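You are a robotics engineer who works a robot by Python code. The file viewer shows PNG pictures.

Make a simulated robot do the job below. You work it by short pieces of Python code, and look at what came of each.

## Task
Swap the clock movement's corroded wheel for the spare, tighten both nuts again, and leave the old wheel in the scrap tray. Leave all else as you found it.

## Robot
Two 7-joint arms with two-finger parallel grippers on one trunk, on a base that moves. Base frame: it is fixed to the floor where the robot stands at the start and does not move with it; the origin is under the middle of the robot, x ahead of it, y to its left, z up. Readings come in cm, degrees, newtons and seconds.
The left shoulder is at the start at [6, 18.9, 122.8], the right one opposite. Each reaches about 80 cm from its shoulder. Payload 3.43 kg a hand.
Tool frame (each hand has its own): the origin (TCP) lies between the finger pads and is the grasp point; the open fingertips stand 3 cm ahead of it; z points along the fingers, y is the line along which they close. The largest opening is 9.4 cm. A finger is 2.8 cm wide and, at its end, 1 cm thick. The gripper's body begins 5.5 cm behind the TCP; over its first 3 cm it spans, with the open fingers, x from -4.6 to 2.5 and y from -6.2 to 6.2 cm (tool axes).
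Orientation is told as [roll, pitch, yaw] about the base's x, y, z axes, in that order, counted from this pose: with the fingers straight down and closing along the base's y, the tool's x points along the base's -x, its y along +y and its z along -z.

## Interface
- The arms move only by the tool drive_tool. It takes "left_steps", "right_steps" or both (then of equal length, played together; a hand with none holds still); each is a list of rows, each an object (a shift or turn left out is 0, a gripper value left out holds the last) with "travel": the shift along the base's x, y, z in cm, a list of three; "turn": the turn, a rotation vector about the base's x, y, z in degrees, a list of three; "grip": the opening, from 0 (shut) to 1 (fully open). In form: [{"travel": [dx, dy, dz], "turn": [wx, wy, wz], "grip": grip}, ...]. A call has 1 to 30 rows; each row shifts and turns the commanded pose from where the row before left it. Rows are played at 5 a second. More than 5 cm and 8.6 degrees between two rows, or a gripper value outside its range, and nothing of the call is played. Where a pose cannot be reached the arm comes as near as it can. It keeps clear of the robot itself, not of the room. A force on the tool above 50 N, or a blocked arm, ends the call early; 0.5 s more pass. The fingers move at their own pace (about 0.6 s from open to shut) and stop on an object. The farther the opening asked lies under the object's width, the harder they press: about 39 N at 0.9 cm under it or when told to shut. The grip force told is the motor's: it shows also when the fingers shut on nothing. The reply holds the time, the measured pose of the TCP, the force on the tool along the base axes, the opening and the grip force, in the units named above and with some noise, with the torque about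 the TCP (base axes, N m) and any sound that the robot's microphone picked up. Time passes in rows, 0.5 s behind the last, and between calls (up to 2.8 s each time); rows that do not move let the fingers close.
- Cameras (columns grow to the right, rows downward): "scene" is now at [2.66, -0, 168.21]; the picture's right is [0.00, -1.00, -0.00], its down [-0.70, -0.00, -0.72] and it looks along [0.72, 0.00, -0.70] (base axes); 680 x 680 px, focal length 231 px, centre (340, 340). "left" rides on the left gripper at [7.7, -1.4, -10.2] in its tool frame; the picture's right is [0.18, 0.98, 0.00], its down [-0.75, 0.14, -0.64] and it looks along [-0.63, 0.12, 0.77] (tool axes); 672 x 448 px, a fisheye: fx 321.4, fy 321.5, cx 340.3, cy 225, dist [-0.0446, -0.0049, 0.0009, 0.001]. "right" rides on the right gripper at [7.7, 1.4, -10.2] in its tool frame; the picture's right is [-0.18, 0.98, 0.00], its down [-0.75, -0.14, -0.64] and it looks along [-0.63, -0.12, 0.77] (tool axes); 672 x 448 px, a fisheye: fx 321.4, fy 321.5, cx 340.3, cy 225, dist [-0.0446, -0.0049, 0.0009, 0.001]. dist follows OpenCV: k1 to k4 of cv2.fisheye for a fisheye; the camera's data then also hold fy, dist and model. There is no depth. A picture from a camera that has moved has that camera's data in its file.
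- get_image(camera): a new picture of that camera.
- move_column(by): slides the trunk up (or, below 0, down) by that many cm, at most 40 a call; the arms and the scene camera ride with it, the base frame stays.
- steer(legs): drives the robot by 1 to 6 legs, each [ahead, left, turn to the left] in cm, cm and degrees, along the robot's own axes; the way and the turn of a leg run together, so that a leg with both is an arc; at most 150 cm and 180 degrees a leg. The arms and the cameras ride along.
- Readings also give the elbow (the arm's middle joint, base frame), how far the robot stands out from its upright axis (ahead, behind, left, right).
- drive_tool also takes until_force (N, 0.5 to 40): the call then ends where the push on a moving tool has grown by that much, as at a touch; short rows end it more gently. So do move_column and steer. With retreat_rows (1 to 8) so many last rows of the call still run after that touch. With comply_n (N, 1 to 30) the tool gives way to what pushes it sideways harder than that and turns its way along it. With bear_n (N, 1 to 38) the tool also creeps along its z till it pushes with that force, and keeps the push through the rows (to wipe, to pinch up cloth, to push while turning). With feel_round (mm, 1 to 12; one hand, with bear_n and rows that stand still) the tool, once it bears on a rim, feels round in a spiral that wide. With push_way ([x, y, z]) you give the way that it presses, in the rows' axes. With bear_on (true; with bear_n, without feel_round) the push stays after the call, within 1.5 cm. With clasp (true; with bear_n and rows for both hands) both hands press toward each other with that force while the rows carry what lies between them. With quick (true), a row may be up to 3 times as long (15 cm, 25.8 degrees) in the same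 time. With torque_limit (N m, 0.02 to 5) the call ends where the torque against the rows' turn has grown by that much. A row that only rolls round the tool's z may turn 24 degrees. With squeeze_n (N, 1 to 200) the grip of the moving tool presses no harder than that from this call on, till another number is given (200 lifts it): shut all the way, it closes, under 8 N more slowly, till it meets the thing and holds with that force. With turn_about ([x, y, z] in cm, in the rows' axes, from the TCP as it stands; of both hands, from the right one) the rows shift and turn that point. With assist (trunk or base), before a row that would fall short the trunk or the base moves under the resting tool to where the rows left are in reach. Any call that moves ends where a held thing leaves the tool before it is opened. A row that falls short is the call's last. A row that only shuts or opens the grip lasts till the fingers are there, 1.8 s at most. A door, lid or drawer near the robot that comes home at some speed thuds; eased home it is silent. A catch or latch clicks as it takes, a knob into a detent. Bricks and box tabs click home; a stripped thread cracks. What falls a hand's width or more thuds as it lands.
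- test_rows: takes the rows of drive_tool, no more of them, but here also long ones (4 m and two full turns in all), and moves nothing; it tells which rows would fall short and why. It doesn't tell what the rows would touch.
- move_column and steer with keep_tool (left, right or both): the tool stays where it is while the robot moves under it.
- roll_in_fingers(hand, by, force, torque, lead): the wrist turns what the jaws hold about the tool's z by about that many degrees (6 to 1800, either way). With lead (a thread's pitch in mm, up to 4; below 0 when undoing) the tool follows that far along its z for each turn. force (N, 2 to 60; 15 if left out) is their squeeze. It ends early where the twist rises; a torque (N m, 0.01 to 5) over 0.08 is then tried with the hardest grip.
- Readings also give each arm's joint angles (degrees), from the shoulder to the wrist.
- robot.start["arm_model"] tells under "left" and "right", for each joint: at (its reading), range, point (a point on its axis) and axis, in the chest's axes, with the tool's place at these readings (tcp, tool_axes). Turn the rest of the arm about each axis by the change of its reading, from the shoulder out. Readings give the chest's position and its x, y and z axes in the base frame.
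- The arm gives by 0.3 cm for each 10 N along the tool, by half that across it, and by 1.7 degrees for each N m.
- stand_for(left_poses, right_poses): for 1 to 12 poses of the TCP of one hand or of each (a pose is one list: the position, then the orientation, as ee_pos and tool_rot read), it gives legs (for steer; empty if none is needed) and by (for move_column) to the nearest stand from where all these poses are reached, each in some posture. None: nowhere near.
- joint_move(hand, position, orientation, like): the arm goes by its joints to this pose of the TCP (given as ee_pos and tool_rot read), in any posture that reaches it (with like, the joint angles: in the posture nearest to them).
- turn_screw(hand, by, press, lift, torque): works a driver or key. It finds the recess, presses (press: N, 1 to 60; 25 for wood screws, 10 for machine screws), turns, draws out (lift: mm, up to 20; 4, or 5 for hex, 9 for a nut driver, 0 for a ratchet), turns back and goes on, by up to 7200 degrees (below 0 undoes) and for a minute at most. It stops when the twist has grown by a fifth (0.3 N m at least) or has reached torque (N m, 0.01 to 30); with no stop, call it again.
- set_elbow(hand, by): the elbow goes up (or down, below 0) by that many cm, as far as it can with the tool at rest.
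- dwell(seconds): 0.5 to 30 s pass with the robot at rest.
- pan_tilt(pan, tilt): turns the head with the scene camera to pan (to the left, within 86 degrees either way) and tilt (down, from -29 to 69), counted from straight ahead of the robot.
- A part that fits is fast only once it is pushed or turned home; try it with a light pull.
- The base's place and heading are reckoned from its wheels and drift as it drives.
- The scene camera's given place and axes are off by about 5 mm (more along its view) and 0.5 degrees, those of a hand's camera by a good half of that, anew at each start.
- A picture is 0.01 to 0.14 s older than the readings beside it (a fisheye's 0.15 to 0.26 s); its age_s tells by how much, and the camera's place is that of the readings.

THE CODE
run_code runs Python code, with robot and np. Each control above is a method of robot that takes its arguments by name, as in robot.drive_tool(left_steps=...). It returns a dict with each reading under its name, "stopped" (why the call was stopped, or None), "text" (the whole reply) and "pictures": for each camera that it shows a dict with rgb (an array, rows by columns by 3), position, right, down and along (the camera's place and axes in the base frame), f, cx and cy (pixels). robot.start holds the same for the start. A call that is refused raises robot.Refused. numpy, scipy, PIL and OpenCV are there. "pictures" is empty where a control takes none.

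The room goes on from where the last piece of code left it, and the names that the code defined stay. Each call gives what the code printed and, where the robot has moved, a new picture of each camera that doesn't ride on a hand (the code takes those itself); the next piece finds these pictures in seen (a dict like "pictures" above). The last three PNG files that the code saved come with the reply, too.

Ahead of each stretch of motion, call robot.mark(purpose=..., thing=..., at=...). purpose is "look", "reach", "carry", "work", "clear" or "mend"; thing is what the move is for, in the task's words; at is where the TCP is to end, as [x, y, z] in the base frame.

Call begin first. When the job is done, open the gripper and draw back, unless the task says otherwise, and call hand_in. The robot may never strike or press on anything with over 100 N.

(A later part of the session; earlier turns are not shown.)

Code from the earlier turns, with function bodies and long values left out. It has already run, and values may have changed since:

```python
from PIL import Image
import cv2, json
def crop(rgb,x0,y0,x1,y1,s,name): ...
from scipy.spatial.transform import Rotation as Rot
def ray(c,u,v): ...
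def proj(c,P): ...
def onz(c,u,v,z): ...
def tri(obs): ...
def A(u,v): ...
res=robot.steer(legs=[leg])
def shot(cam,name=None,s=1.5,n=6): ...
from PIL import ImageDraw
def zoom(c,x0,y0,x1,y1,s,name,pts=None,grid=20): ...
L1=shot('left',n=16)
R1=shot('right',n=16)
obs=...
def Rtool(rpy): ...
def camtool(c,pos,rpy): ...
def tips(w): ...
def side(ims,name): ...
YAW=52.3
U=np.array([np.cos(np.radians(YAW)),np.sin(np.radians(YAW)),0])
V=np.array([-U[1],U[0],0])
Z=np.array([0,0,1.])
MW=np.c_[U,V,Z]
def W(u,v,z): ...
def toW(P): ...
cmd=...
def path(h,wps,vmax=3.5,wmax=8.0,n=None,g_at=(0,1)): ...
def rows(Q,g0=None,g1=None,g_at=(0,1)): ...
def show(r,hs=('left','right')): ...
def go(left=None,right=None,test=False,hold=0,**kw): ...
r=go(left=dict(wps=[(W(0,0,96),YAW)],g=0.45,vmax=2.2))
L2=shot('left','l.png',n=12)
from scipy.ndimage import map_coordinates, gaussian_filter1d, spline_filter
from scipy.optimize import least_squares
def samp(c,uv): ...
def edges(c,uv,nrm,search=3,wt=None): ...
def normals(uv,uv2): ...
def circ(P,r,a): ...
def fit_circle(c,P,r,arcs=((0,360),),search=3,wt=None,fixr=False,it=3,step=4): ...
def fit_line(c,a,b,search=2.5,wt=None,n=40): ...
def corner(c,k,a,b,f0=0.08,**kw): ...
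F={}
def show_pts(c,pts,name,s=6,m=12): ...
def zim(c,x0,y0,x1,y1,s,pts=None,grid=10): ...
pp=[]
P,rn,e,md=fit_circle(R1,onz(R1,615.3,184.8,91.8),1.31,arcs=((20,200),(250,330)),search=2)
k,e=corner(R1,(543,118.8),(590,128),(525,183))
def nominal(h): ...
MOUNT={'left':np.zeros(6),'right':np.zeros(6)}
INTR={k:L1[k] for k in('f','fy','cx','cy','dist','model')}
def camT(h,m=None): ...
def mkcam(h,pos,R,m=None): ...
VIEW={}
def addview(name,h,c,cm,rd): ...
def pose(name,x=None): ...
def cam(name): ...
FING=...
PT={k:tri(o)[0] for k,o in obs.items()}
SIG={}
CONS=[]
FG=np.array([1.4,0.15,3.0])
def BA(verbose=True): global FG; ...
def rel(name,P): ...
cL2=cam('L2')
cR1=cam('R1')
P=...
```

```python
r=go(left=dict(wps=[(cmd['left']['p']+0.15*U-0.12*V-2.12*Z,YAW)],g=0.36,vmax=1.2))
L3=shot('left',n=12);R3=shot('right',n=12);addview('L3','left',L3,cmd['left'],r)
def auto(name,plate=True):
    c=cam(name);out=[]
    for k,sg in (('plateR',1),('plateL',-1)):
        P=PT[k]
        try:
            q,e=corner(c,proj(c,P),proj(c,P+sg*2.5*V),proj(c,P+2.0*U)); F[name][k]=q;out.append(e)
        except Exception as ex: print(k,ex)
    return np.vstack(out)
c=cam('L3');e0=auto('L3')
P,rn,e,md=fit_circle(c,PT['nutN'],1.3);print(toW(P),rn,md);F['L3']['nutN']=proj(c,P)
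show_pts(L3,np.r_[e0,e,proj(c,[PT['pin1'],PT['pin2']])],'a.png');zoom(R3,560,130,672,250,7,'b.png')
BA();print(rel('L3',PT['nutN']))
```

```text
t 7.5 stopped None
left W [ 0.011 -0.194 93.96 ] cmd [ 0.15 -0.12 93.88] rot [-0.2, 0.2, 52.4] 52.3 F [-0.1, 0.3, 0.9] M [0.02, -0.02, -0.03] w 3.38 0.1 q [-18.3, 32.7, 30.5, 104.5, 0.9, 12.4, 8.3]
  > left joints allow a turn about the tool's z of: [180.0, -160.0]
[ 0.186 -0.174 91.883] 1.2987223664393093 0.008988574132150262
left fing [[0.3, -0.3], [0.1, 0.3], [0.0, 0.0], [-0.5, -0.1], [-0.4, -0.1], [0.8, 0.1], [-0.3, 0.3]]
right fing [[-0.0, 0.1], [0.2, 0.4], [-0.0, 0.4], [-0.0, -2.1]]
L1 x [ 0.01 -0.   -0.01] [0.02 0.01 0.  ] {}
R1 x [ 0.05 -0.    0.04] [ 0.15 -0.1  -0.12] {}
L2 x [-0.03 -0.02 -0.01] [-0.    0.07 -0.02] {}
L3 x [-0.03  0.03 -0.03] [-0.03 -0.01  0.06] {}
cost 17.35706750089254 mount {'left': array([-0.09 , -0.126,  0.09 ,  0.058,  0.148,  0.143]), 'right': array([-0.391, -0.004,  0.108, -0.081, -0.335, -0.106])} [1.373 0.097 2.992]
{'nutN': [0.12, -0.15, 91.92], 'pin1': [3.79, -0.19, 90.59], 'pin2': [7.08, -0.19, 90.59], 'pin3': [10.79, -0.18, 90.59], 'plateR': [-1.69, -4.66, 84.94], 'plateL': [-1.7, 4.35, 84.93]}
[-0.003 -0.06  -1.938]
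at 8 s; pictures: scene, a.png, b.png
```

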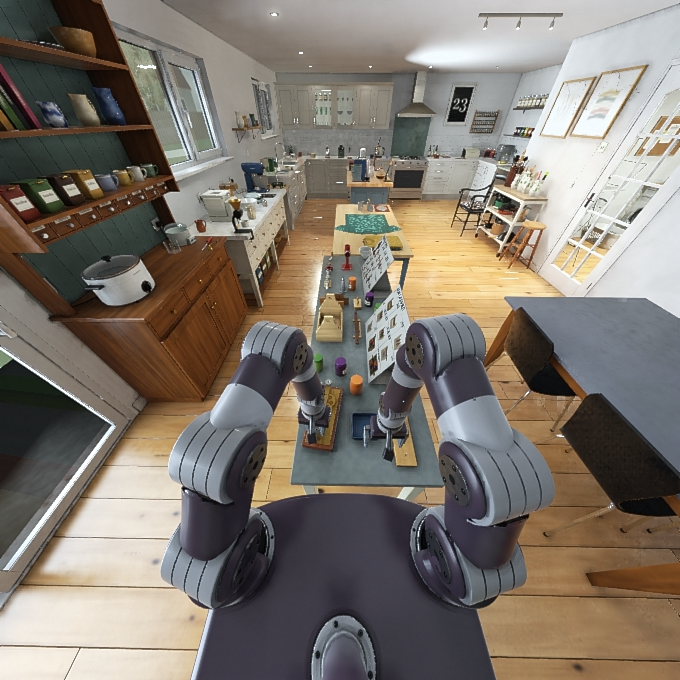

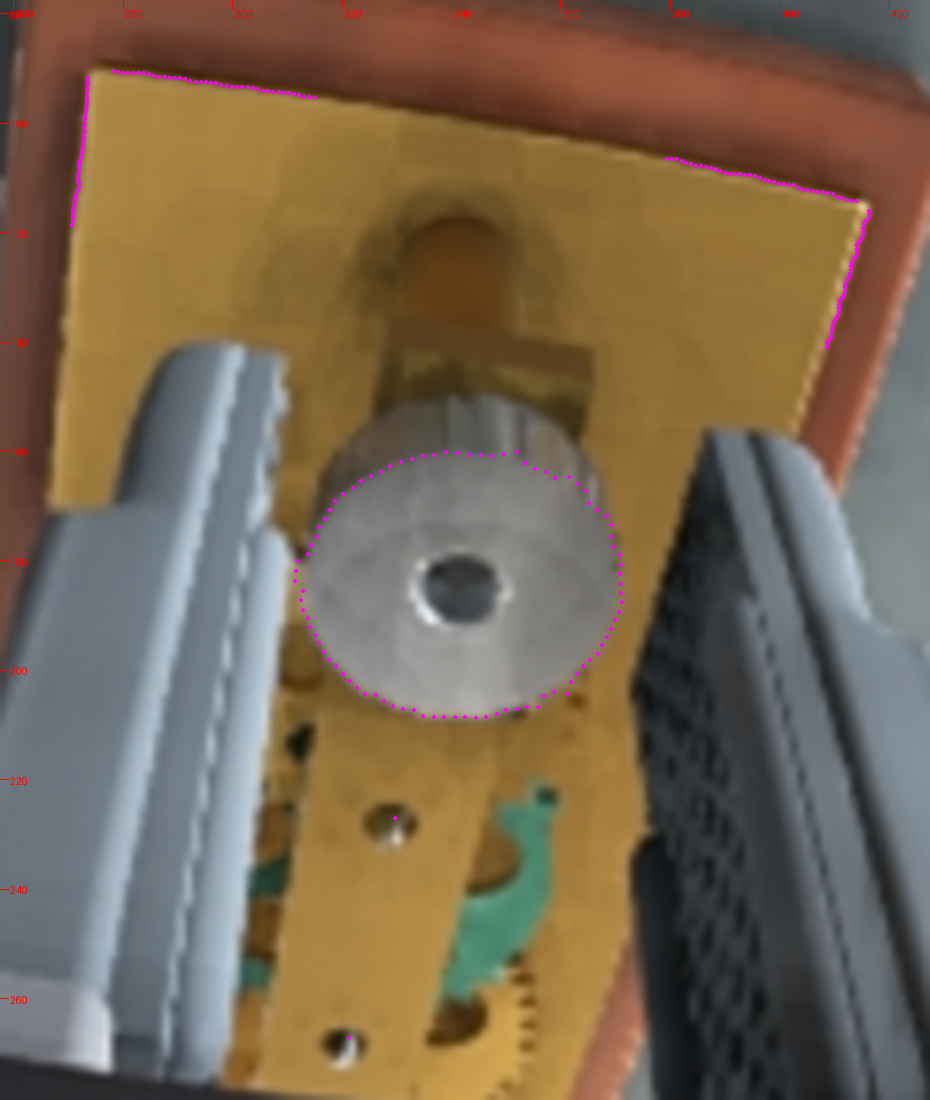

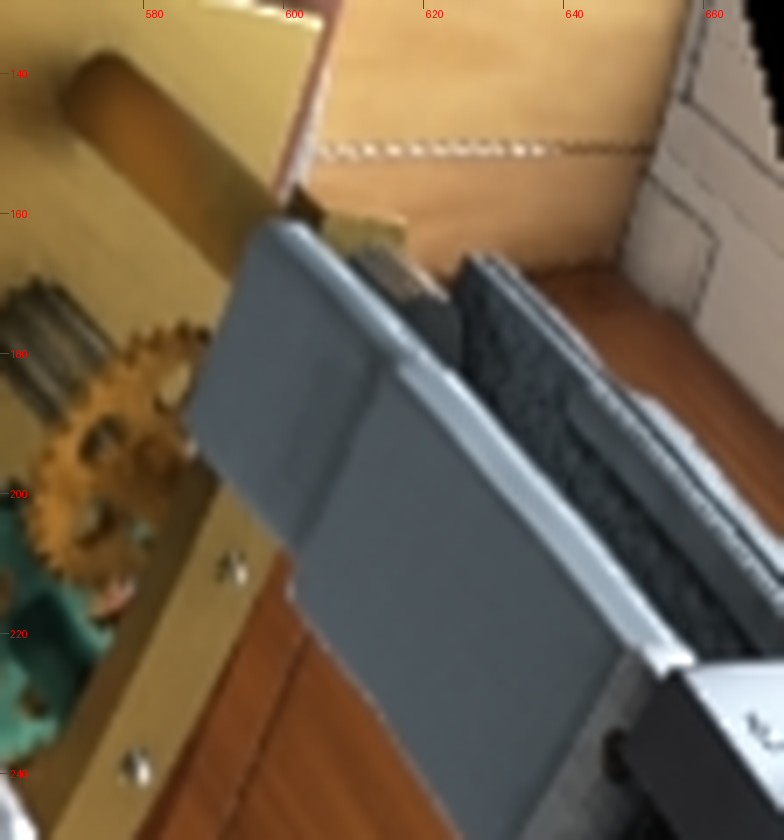

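```python
p_,R_=pose('L3'); print(proj(cam('R1'),p_+R_@[FG[0],1.69+FG[1],FG[2]]),'seen (626.3,165.6)')
robot.mark(purpose='work',thing='near nut',at=list(cmd['left']['p']))
def step(h,d=(0,0,0),dyaw=0,g=None,n=1,hold=0,**kw):
    d=MW@np.array(d,float)
    rs=[{'travel':[float(x) for x in d/n],'turn':[0,0,dyaw/n]} for _ in range(n)]+[{} for _ in range(hold)]
    if g is not None: rs[0]['grip']=g
    r=robot.drive_tool(**{h+'_steps':rs},**kw)
    if r['stopped'] is None: cmd[h]['p']=cmd[h]['p']+d;cmd[h]['yaw']+=dyaw
    else: cmd[h]['p']=np.array(r[h+'_ee_pos']);cmd[h]['yaw']=r[h+'_tool_rot'][2]
    if g is not None: cmd[h]['g']=g
    show(r,(h,)); print('  F_W',np.array(r[h+'_ft_force'])@MW,'M_W',np.array(r[h+'_moment'])@MW); return r
r=step('left',(0,-0.05,0),g=0.15,hold=4)
L4=shot('left',n=8);addview('L4','left',L4,cmd['left'],r)
c=cam('L4');e0=auto('L4')
P,rn,e,md=fit_circle(c,PT['nutN'],1.3,arcs=((-50,50),(70,230)));print(toW(P),rn,md);F['L4']['nutN']=proj(c,P)
show_pts(L4,np.r_[e0,e,proj(c,[PT['pin1'],PT['pin2']])],'a.png');print(F['L4'],F['L3'])
```

```text
[625.291 165.41 ] seen (626.3,165.6)
t 8.9 stopped None
left W [-0.017 -0.19  93.97 ] cmd [ 0.15 -0.17 93.88] rot [-0.2, 0.2, 52.4] 52.3 F [-3.3, 3.0, -0.2] M [0.04, 0.05, 0.02] w 2.39 38.9 q [-18.5, 32.7, 30.4, 104.5, 0.6, 12.5, 8.7]
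  > left joints allow a turn about the tool's z of: [180.0, -160.0]
  F_W [ 0.356  4.446 -0.2  ] M_W [ 0.064 -0.001  0.02 ]
[ 0.105 -0.201 91.917] 1.2815964625235803 0.022509813610335216
{'plateR': array([275.394,  89.891]), 'plateL': array([417.051, 114.965]), 'nutN': array([342.708, 184.515])} {'plateR': array([274.16 ,  89.978]), 'plateL': array([416.648, 114.883]), 'nutN': array([341.864, 185.526])}
at 9 s; pictures: scene, a.png
```

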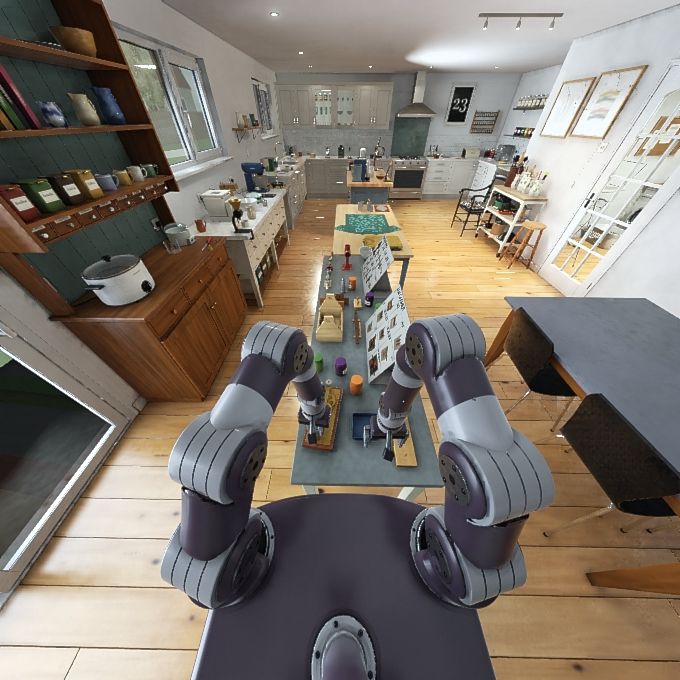

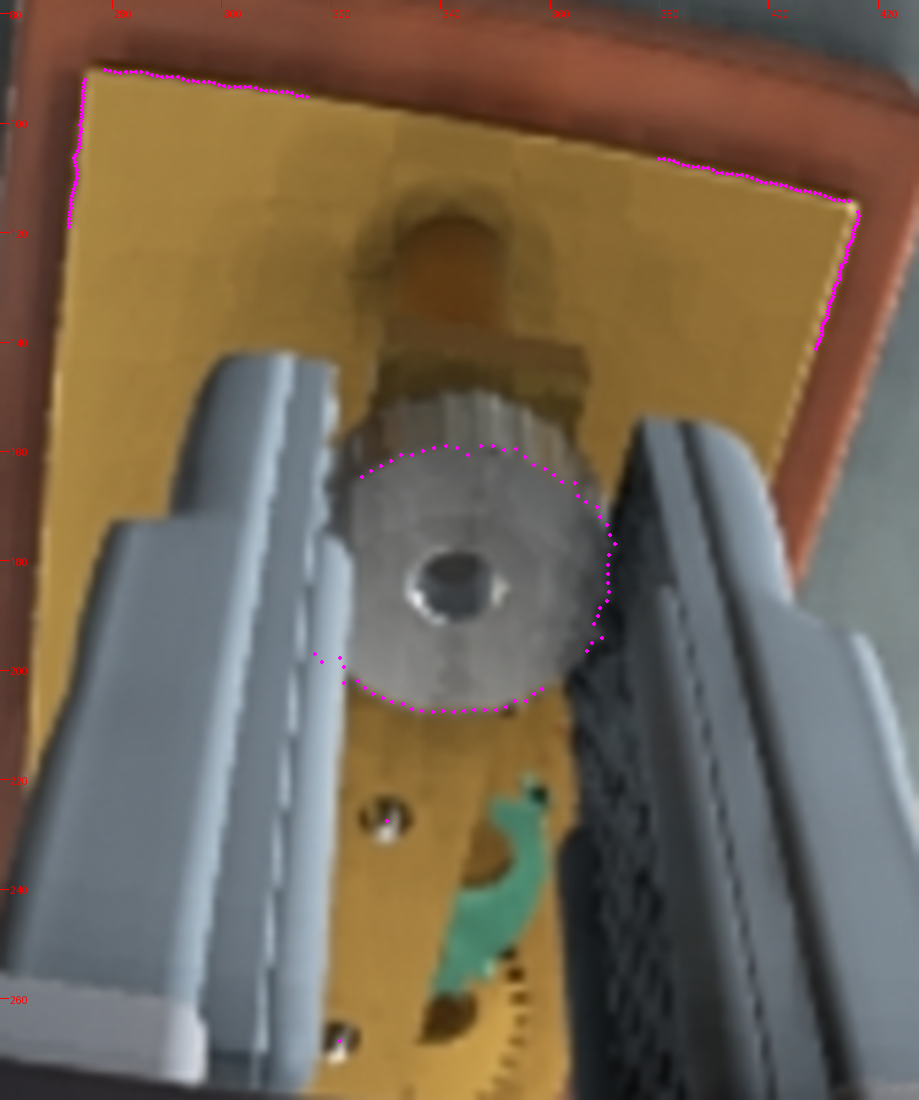

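```python
r=step('left',(0,0.05,0),dyaw=2.0,n=2,hold=3)
```

```text
t 10.0 stopped None
left W [-0.017 -0.19  93.97 ] cmd [ 0.15 -0.12 93.88] rot [-0.2, 0.1, 54.3] 54.3 F [-0.1, 0.6, -0.3] M [-0.01, 0.0, -0.05] w 2.39 38.6 q [-18.4, 32.7, 30.5, 104.5, 0.8, 12.5, 10.2]
  > left joints allow a turn about the tool's z of: [180.0, -160.0]
  F_W [ 0.414  0.446 -0.3  ] M_W [-0.006  0.008 -0.05 ]
at 10 s; pictures: scene
```

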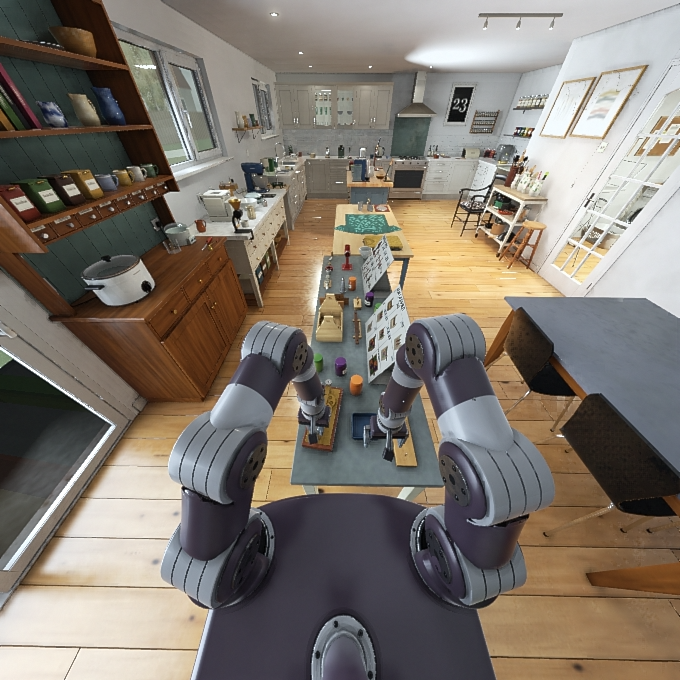

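```python
def roll(h,**kw):
    r=robot.roll_in_fingers(hand=h,**kw); show(r,(h,)); print({k:v for k,v in r.items() if not k.startswith(('left_','right_','chest','head','text','pictures','stands','trunk','robot'))}); return r
r=roll('left',by=-360,lead=-1.0,force=15,torque=0.3)
L5=shot('left','l.png',n=8);R5=shot('right',n=8);zoom(R5,560,130,672,250,7,'b.png')
```

```text
t 41.6 stopped None
left W [-0.002 -0.128 94.16 ] cmd [ 0.15 -0.12 93.88] rot [0.1, 0.3, 54.5] 54.3 F [0.2, -0.3, -0.3] M [-0.01, 0.0, -0.02] w 3.82 0.2 q [-18.6, 31.0, 33.1, 102.6, -0.4, 13.5, 11.9]
  > fingers rolled: -360.0
  > strokes: 4
{'stopped': None, 'clock': 41.6, 'fingers rolled': -360.0, 'strokes': 4}
at 42 s; pictures: scene, l.png, b.png
```

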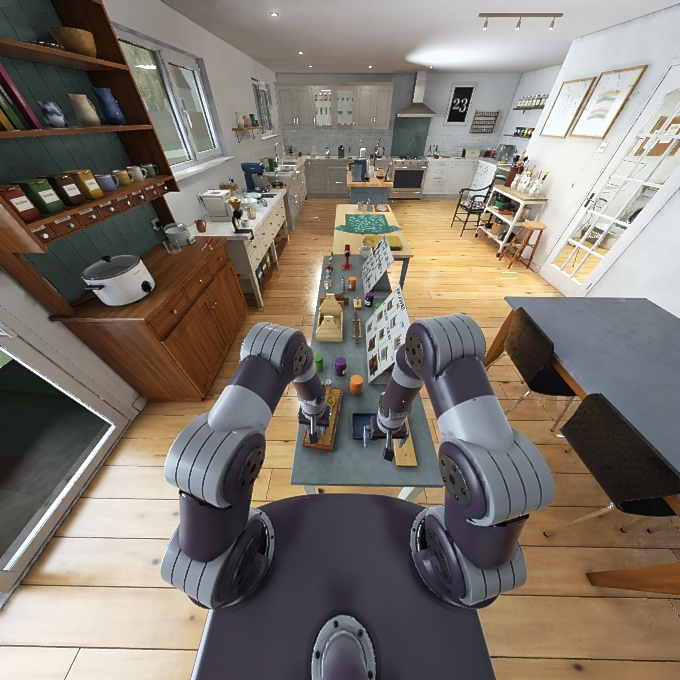

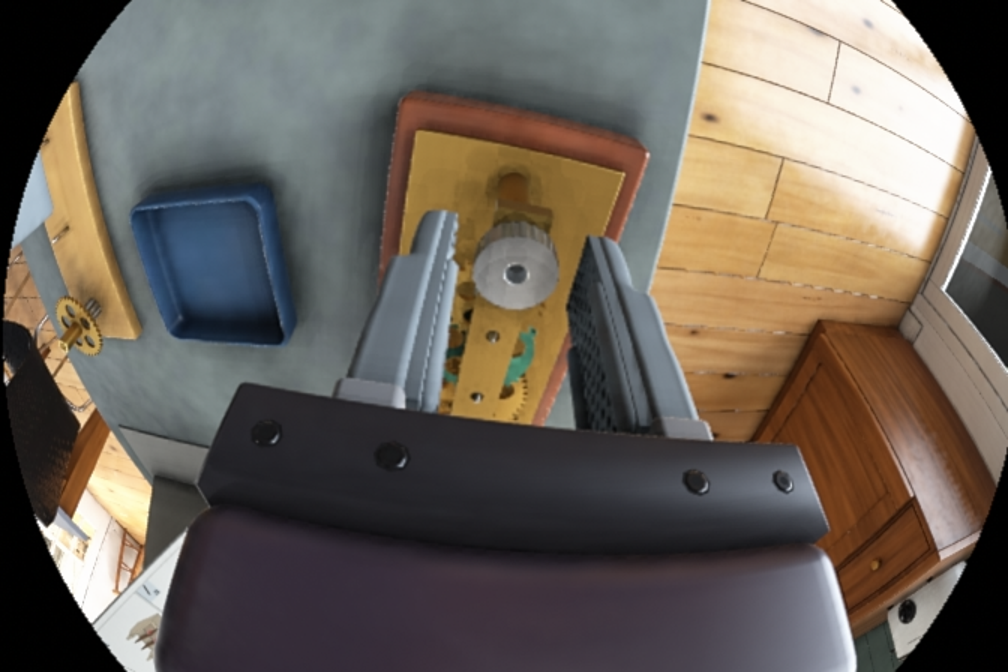

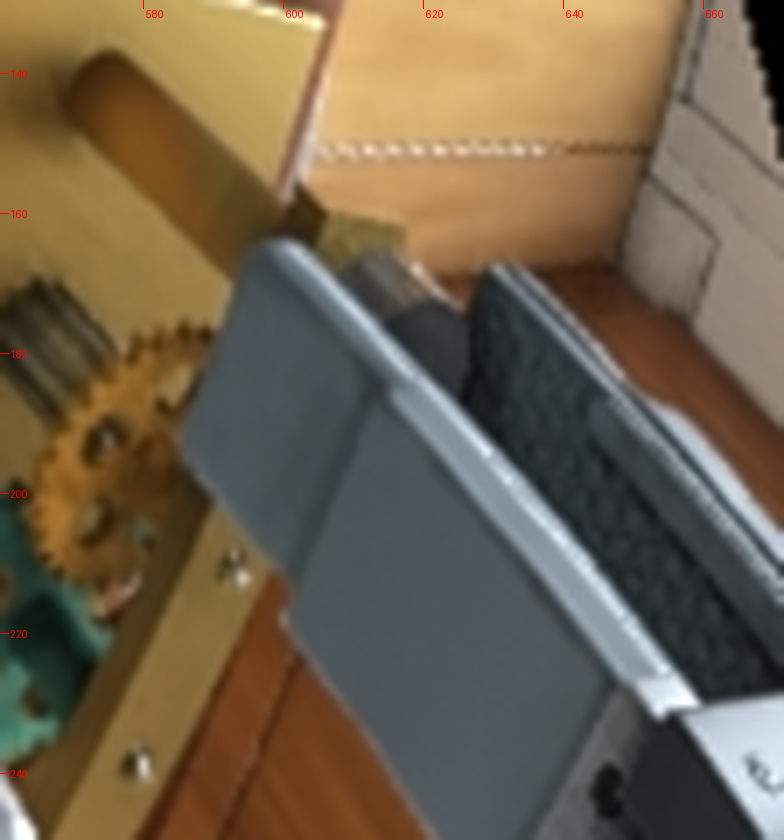

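```python
del F['L4']['nutN']
cmd['left']['p']=cmd['left']['p']+0.1*Z
addview('L5','left',L5,cmd['left'],r);VIEW['L5']['sig']=(0.15,0.3)
c=cam('L5');e0=auto('L5')
side([zim(L5,315,140,380,280,7),zim(L3,315,140,380,280,7)],'a.png')
def shift(a,b,box):
    x0,y0,x1,y1=box;g=lambda c:cv2.cvtColor(c['rgb'],cv2.COLOR_RGB2GRAY).astype(np.float32)
    w=np.eye(2,3,dtype=np.float32);w[:,2]=[x0,y0]
    cc,w=cv2.findTransformECC(g(a)[y0:y1,x0:x1],g(b),w,cv2.MOTION_TRANSLATION,(3,100,1e-6),None,1);return w[:,2]-[x0,y0],cc
print(shift(R1,R5,(520,90,570,135)),shift(R1,R5,(340,140,430,260)))
BA()
c=cam('L5')
P,rn,e,md=fit_circle(c,PT['nutN']+0.1*Z,1.3);print(toW(P),rn,md)
d=ray(c,*proj(c,P)); s=(PT['nutN']-c['position'])[:2]@d[:2]/(d[:2]@d[:2]); print('nut top now',toW(c['position']+s*d))
```

```text
(array([ 0.683, -0.536]), 0.9844243709027333) (array([ 0.046, -0.058]), 0.996782092899308)
left fing [[0.3, -0.4], [0.1, 0.3], [-0.0, 0.0], [-0.5, -0.1], [-0.4, -0.1], [0.8, 0.1], [-0.3, 0.3]]
right fing [[-0.0, 0.2], [0.2, 0.4], [-0.0, 0.4], [-0.0, -2.1]]
L1 x [ 0.01 -0.01 -0.02] [ 0.02  0.01 -0.02] {}
R1 x [ 0.05 -0.01  0.04] [ 0.14 -0.1  -0.13] {}
L2 x [-0.02 -0.03 -0.03] [ 0.    0.06 -0.05] {}
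L3 x [-0.02  0.03 -0.05] [-0.03 -0.01  0.03] {}
L4 x [-0.03  0.02  0.02] [-0.01  0.02  0.07] {}
L5 x [ 0.03 -0.01  0.12] [-0.01 -0.01  0.06] {}
cost 18.48634270555313 mount {'left': array([-0.091, -0.129,  0.089,  0.051,  0.15 ,  0.133]), 'right': array([-0.392,  0.002,  0.109, -0.06 , -0.334, -0.091])} [1.373 0.097 2.992]
{'nutN': [0.13, -0.15, 91.89], 'pin1': [3.8, -0.2, 90.56], 'pin2': [7.09, -0.2, 90.57], 'pin3': [10.81, -0.18, 90.57], 'plateR': [-1.68, -4.66, 84.9], 'plateL': [-1.68, 4.35, 84.9]}
[ 0.12  -0.124 91.993] 1.2837499033054955 0.008944200176973283
nut top now [ 0.121 -0.124 91.992]
at 42 s; pictures: a.png
```

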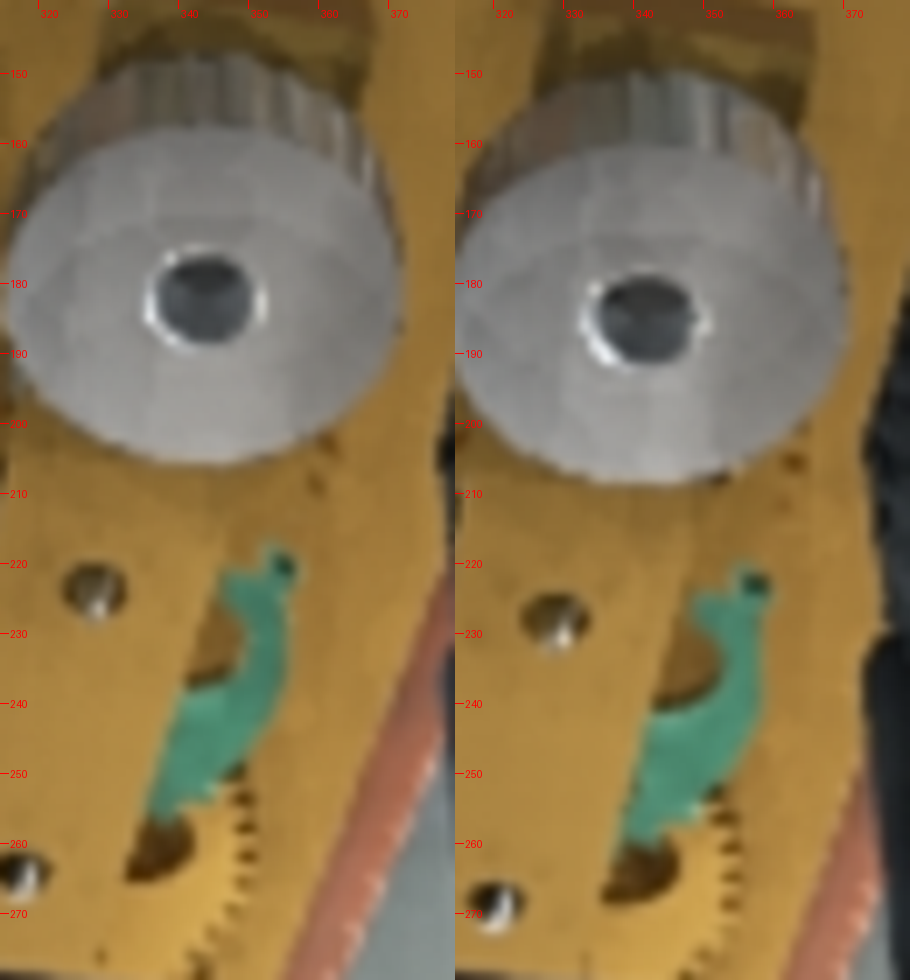

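```python
print(rel('L5',P))
r=roll('left',by=-1800,lead=-1.0,force=15)
L6=shot('left','l.png',n=8);R6=shot('right',n=8);zoom(R6,560,130,672,250,7,'b.png')
print(shift(R1,R6,(520,90,570,135)))
```

```text
[-0.061  0.005 -2.103]
t 112.1 stopped None
left W [ 0.147 -0.354 94.5  ] cmd [ 0.15 -0.12 93.98] rot [0.2, -0.1, -164.6] 54.3 F [0.0, 0.4, 0.2] M [-0.03, -0.01, 0.02] w 3.82 0.1 q [-18.6, 28.6, 35.8, 101.4, 0.7, 14.2, 151.7]
  > fingers rolled: -1040.0
  > strokes: 7
{'stopped': None, 'clock': 112.1, 'fingers rolled': -1040.0, 'strokes': 7}
(array([-0.11, -0.78]), 0.9880135216382406)
at 112 s; pictures: scene, l.png, b.png
```

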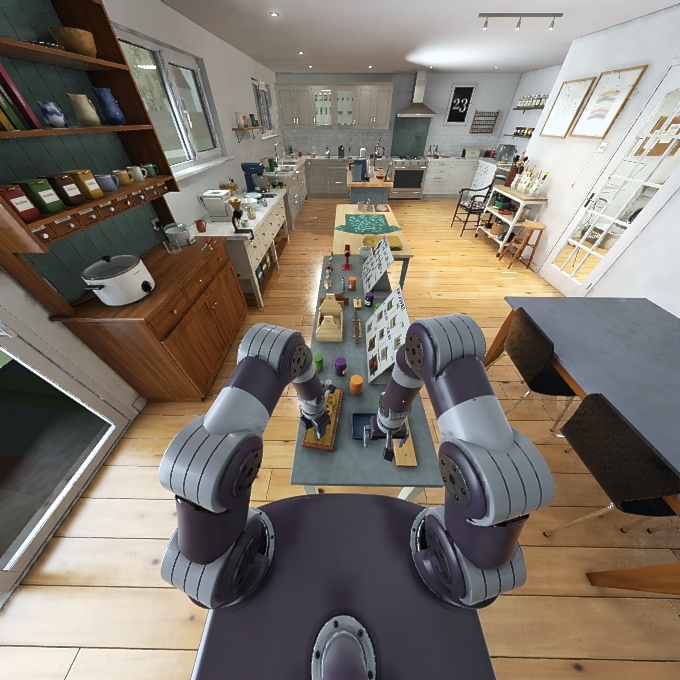

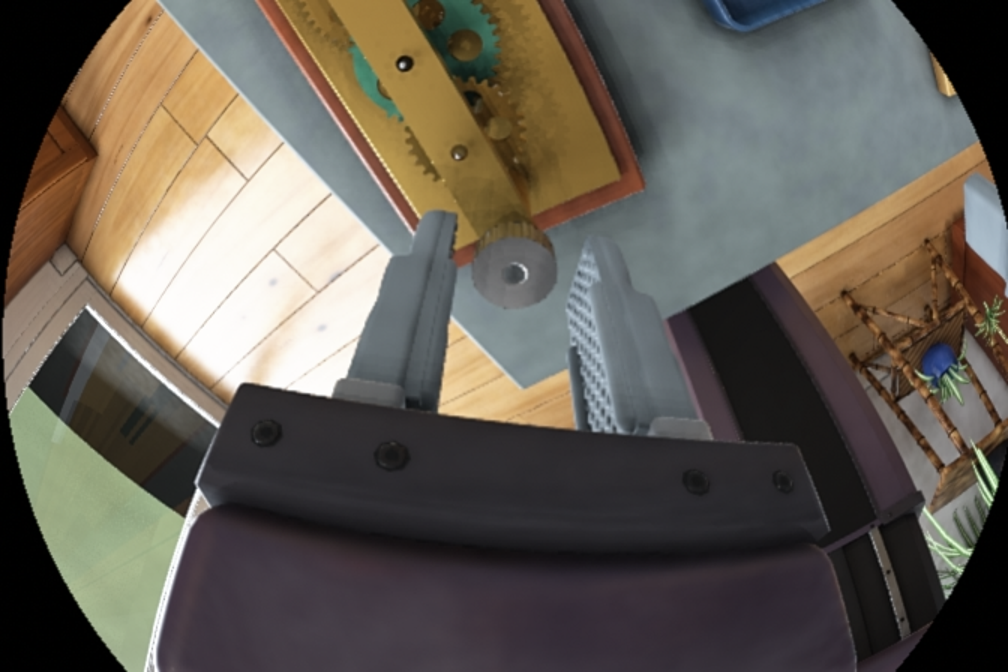

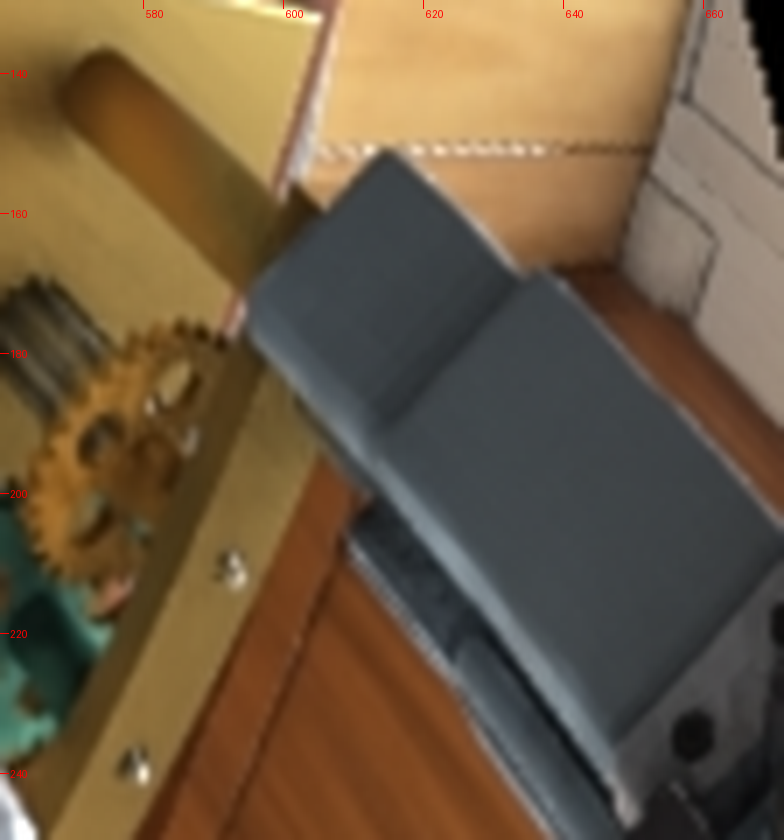

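```python
print(r['text'])
cmd['left']['p']=W(0.15,-0.15,94.42);cmd['left']['yaw']=195.3;cmd['left']['g']=3.82/9.4
addview('L6','left',L6,cmd['left'],r);VIEW['L6']['sig']=(0.2,0.3)
c=cam('L6')
P,rn,e,md=fit_circle(c,onz(c,343,181.5,92.3),1.3);print(toW(P),rn,md,proj(c,P),pose('L6')[1].T@(P-pose('L6')[0]))
k,e0=corner(c,proj(c,PT['plateR']),proj(c,PT['plateR']+2.5*V),proj(c,PT['plateR']+5*U),search=4)
show_pts(L6,np.r_[e0,e,proj(c,[PT['pin1'],PT['pin2'],PT['plateL']])],'a.png')
side([zim(L6,325,165,360,200,14),zim(L5,325,165,360,200,14)],'b.png')
print(k,proj(c,PT['plateR']))
```

```text
clock: 112.1
left_ee_pos: [64.87, -8.4, 94.5]
left_tool_rot: [0.2, -0.1, -164.6]
left_ft_force: [0.0, 0.4, 0.2]
left_mean force: [-0.29, 0.09, -0.03]
left_moment: [-0.03, -0.01, 0.02]
left_gripper_width: 3.82
left_gripper_force: 0.1
left_joint angles: [-18.6, 28.6, 35.8, 101.4, 0.7, 14.2, 151.7]
left_elbow: [57.34, -15.11, 140.56]
right_ee_pos: [80.86, -23.33, 97.1]
right_tool_rot: [0.0, 0.1, 61.6]
right_ft_force: [-0.5, -0.5, -0.7]
right_mean force: [0.06, 0.11, -0.23]
right_moment: [0.01, 0.02, -0.03]
right_gripper_width: 9.41
right_gripper_force: 0.0
right_joint angles: [-12.4, 21.4, 32.0, 120.4, 0.1, 6.2, 12.3]
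right_elbow: [78.88, -29.62, 144.5]
trunk travel left (down, up): [-80.0, 19.0]
robot x, y, heading: [53.97, -45.42, 61.7]
stands out: [46.9, 25.0, 27.2, 26.7]
chest position: [54.03, -45.44, 122.76]
chest axes: [[0.4758, 0.8796, -0.0015], [-0.8796, 0.4758, 0.0002], [0.0009, 0.0012, 1.0]]
head pan, tilt: [0.1, 44.2]
fingers rolled: -1040.0
strokes: 7
[ 0.211 -0.147 92.3  ] 1.2801473013701088 0.011452102796968067 [342.506 182.578] [ 0.047 -0.039  2.12 ]
[414.228 118.578] [416.133 120.168]
at 112 s; pictures: a.png, b.png
```

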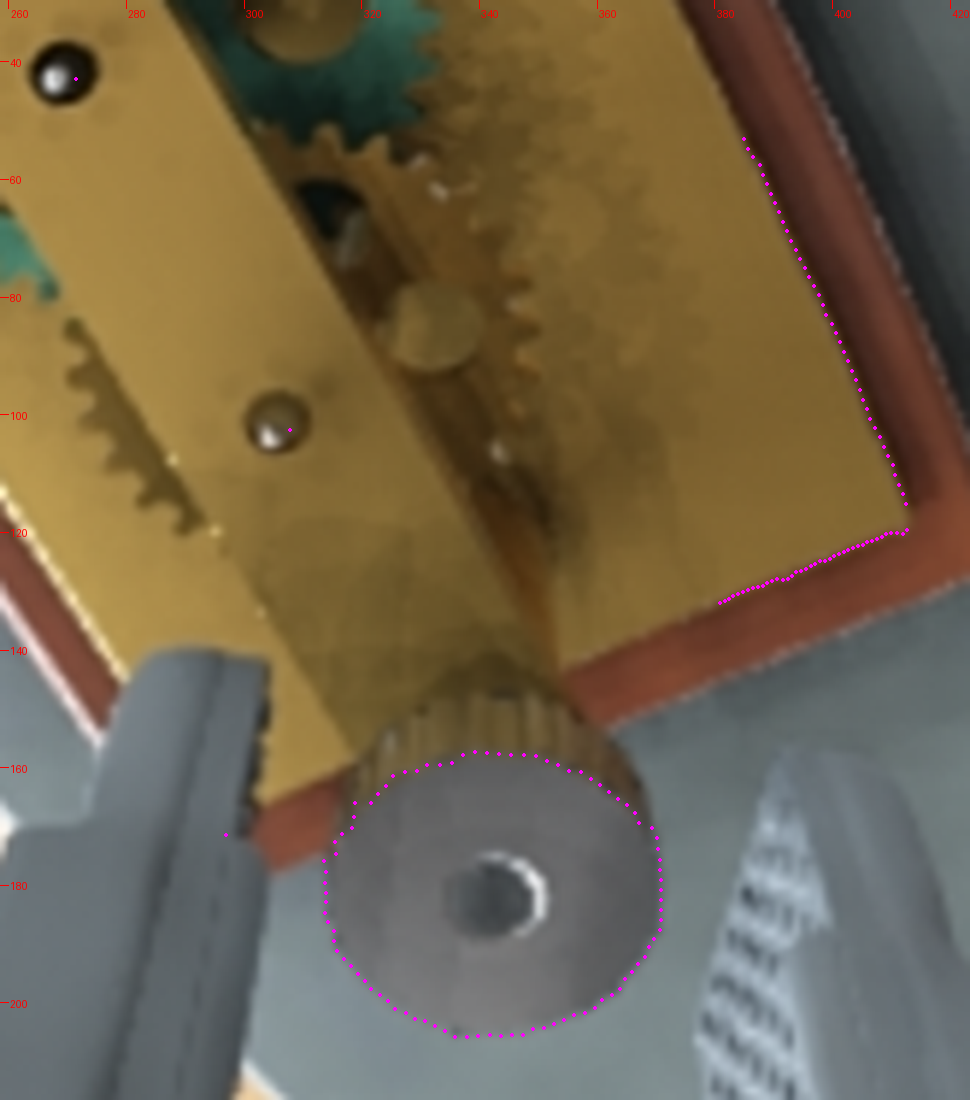

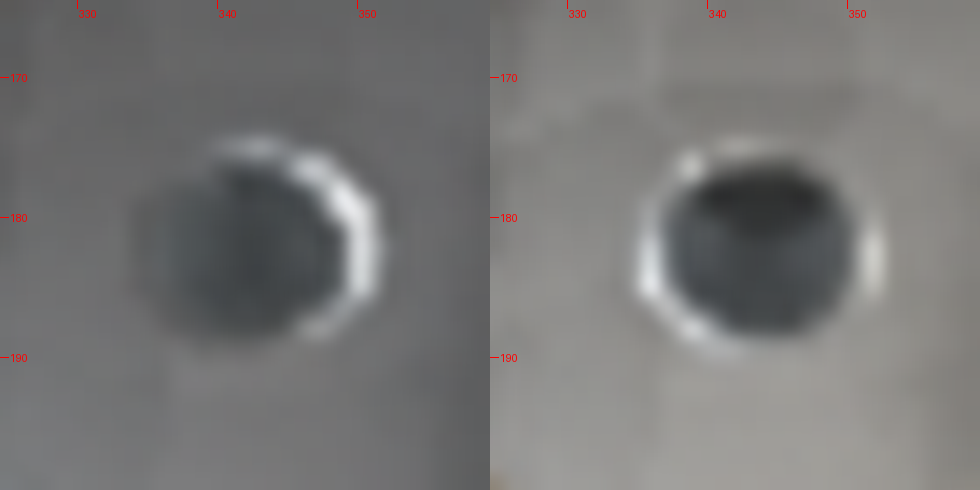

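```python
PROF=np.array([14]+[24]*10+[14],float)
def rollrows(total,dz=0):
    n=max(2,int(np.ceil((abs(total)+20)/24))); w=np.r_[14,[24]*(n-2),14]; w=w/w.sum()
    return [{'turn':[0,0,float(total*x)],'travel':[0,0,float(dz*x)]} for x in w]
GN_OPEN=0.37; GN_SHUT=0.22
def undo_stroke(back,fwd=268,first=False,pull=0.12):
    rs=[] if first else [{'grip':GN_OPEN},]
    dz=0
    if back: rs+=rollrows(-back,0 if first else -pull); dz+=0 if first else -pull
    rs+=[{'grip':GN_SHUT}]+rollrows(fwd,0.1*fwd/360)+[{'travel':[0,0,pull]},{},{},{}]; dz+=0.1*fwd/360+pull
    r=robot.drive_tool(left_steps=rs)
    cmd['left']['p']=cmd['left']['p']+dz*Z;cmd['left']['yaw']+=fwd-back;cmd['left']['g']=GN_SHUT
    show(r,('left',)); print('  mean',r.get('left_mean force')); return r
r=undo_stroke(268,first=True)
L7=shot('left','l.png',n=6);R7=shot('right',n=8);zoom(R7,560,130,672,250,7,'b.png')
print(shift(R1,R7,(520,90,570,135)))
```

```text
t 118.6 stopped None
left W [ 0.05  -0.277 94.81 ] cmd [ 0.15  -0.15  94.614] rot [0.3, 0.1, -164.8] 195.3 F [0.1, 1.0, -0.7] M [-0.01, 0.04, -0.02] w 2.5 18.6 q [-18.5, 27.8, 36.5, 101.0, 1.2, 14.7, 150.9]
  > left joints allow a turn about the tool's z of: [320.0, -20.0]
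  mean [-0.08, 0.26, -0.48]
(array([-0.002, -0.899]), 0.99277093963707)
at 119 s; pictures: scene, l.png, b.png
```

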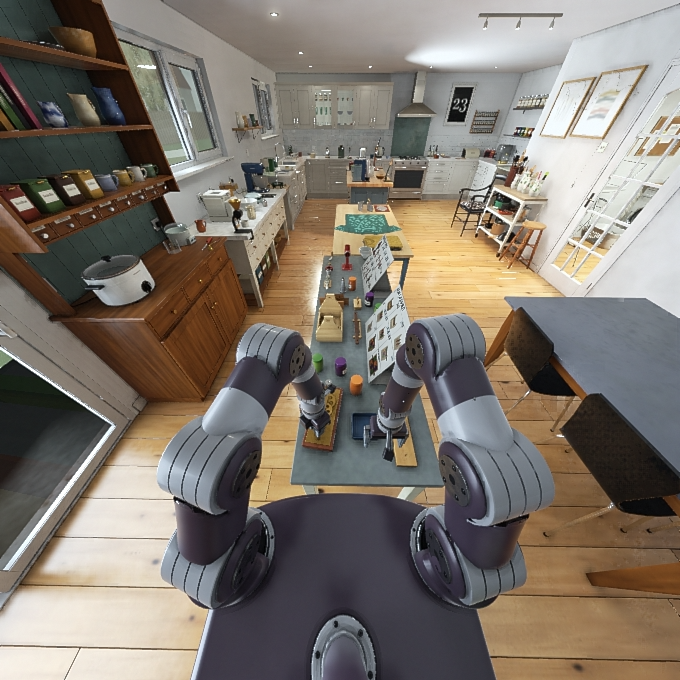

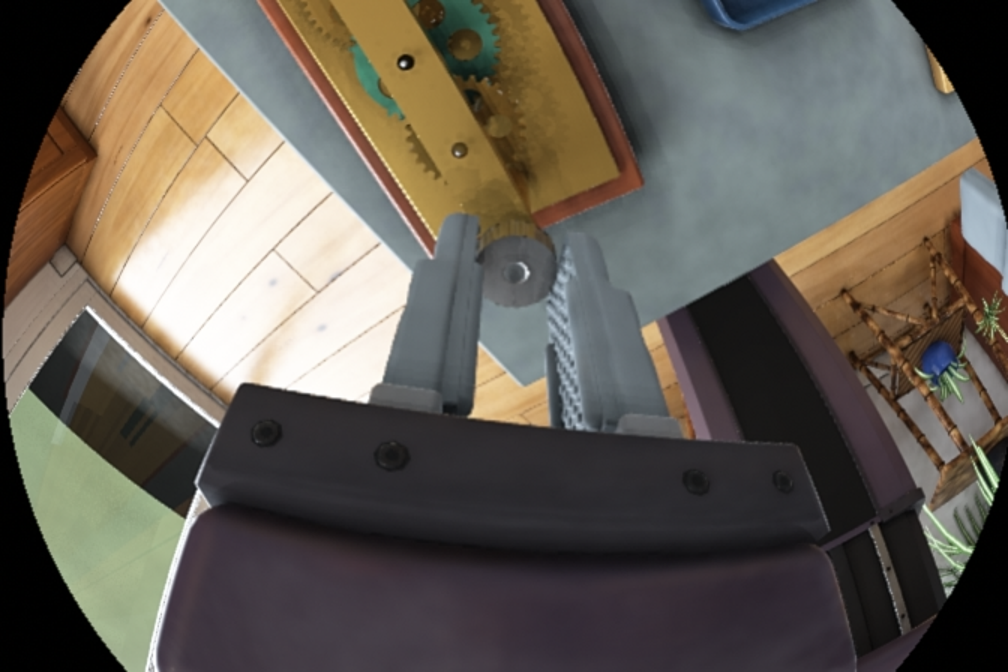

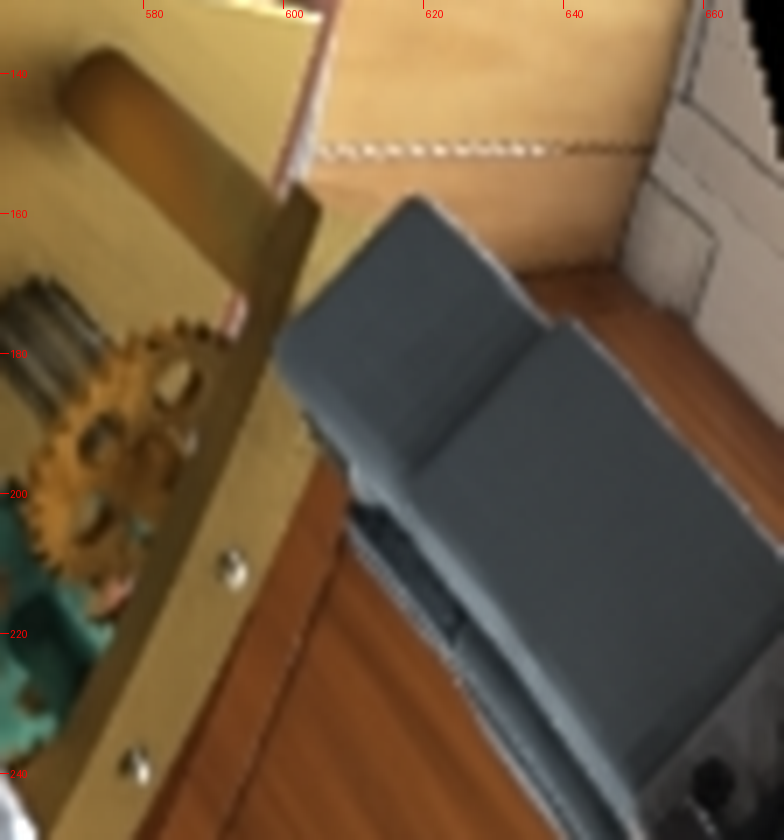

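```python
NUTN_PLACE=(-8.0,0.5)
robot.mark(purpose='carry',thing='near nut',at=list(W(*NUTN_PLACE,85.9)))
r=step('left',(0,0,1.2),n=4,until_force=3)
L8=shot('left','l.png',n=6);R8=shot('right',n=8);zoom(R8,560,130,672,250,7,'b.png')
print(shift(R1,R8,(520,90,570,135)))
```

```text
t 119.8 stopped None
left W [ 0.032 -0.304 96.02 ] cmd [ 0.15  -0.15  95.814] rot [0.3, 0.1, -164.9] 195.3 F [0.4, -0.4, -0.4] M [0.0, 0.01, -0.01] w 2.5 19.3 q [-18.5, 26.0, 35.8, 102.0, 1.1, 16.2, 151.0]
  > left joints allow a turn about the tool's z of: [320.0, -20.0]
  F_W [-0.072 -0.561 -0.4  ] M_W [ 0.008  0.006 -0.01 ]
(array([-0.001, -0.99 ]), 0.9962344063139194)
at 120 s; pictures: scene, l.png, b.png
```

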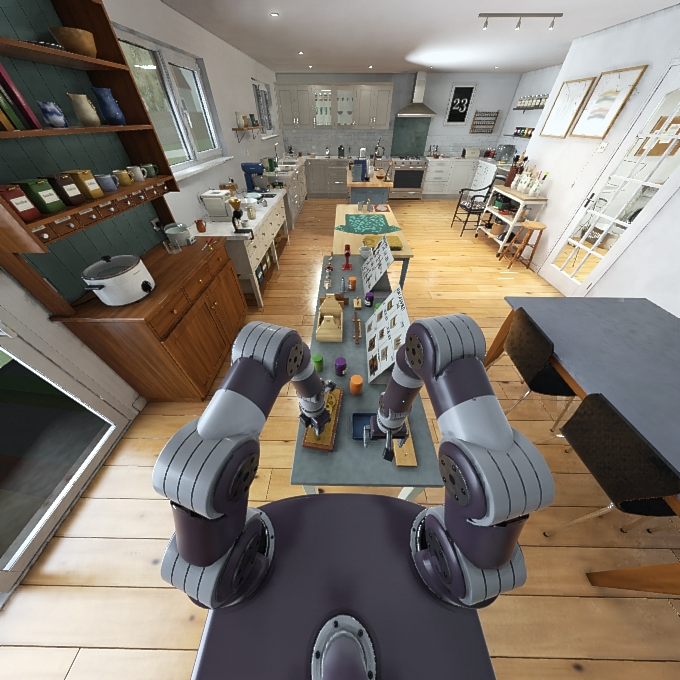

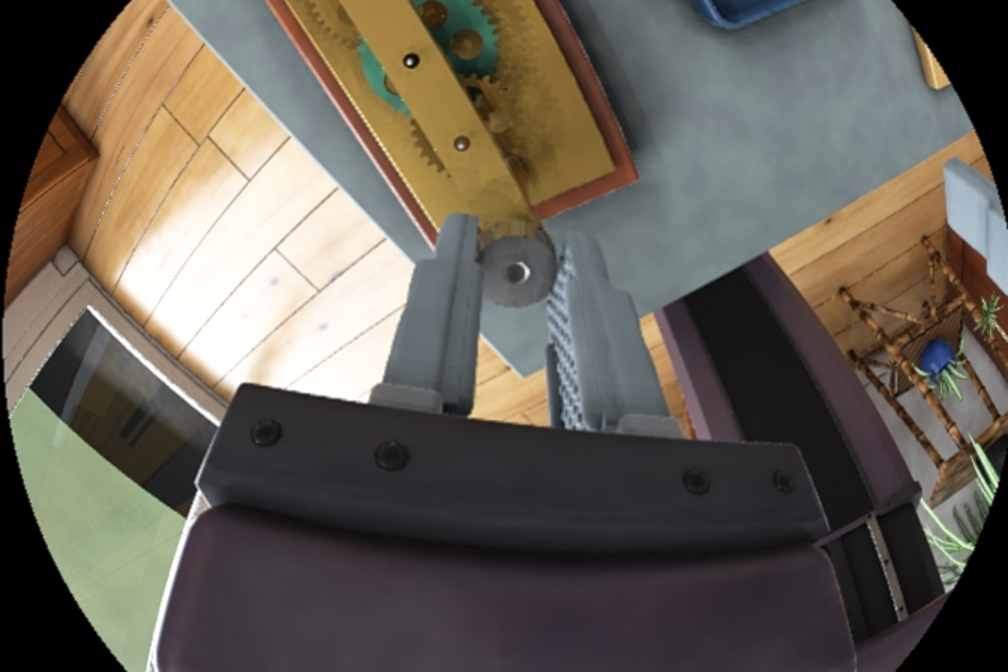

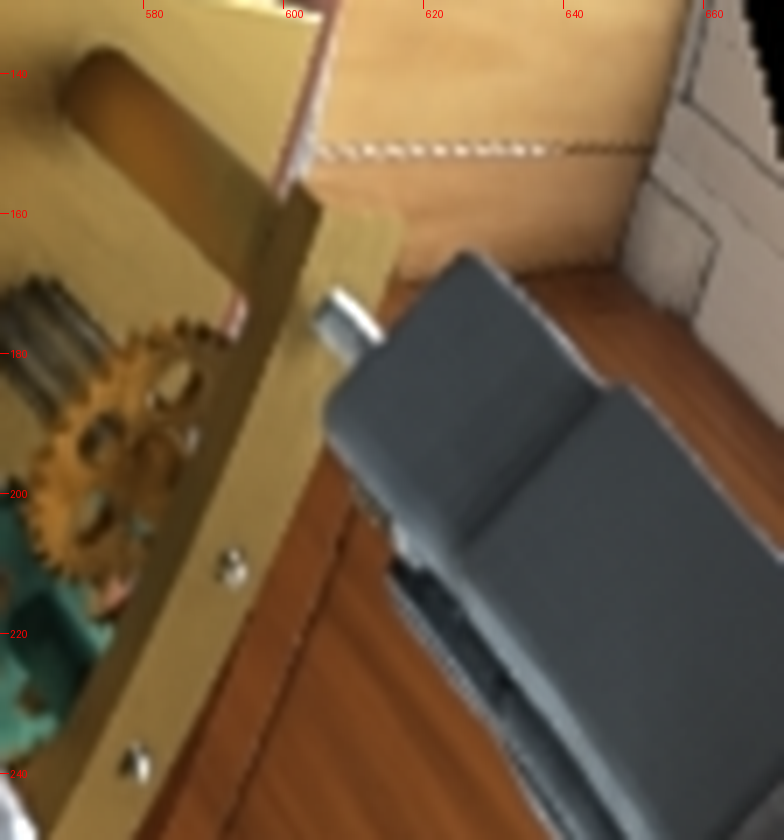

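```python
sp=dict(wps=[(W(-3.5,0.2,96.0),140),(W(-7.5,0.5,93.0),95),(W(-8,0.5,86.9),YAW)])
go(left=sp,test=True)
r=go(left=sp)
L9=shot('left','l.png',n=8);addview('L9','left',L9,cmd['left'],r);R9=shot('right',n=8);zoom(R9,470,10,672,250,4,'b.png')
```

```text
19 every row is in reach
t 124.2 stopped None
left W [-8.122  0.484 86.99 ] cmd [-8.   0.5 86.9] rot [0.1, 0.1, 52.3] 52.3 F [0.5, 0.4, -0.6] M [-0.01, -0.03, -0.02] w 2.5 18.3 q [-20.1, 21.4, 65.5, 93.1, -21.8, 0.0, 32.6]
  > left joints allow a turn about the tool's z of: [340.0, -320.0]
at 124 s; pictures: scene, l.png, b.png
```

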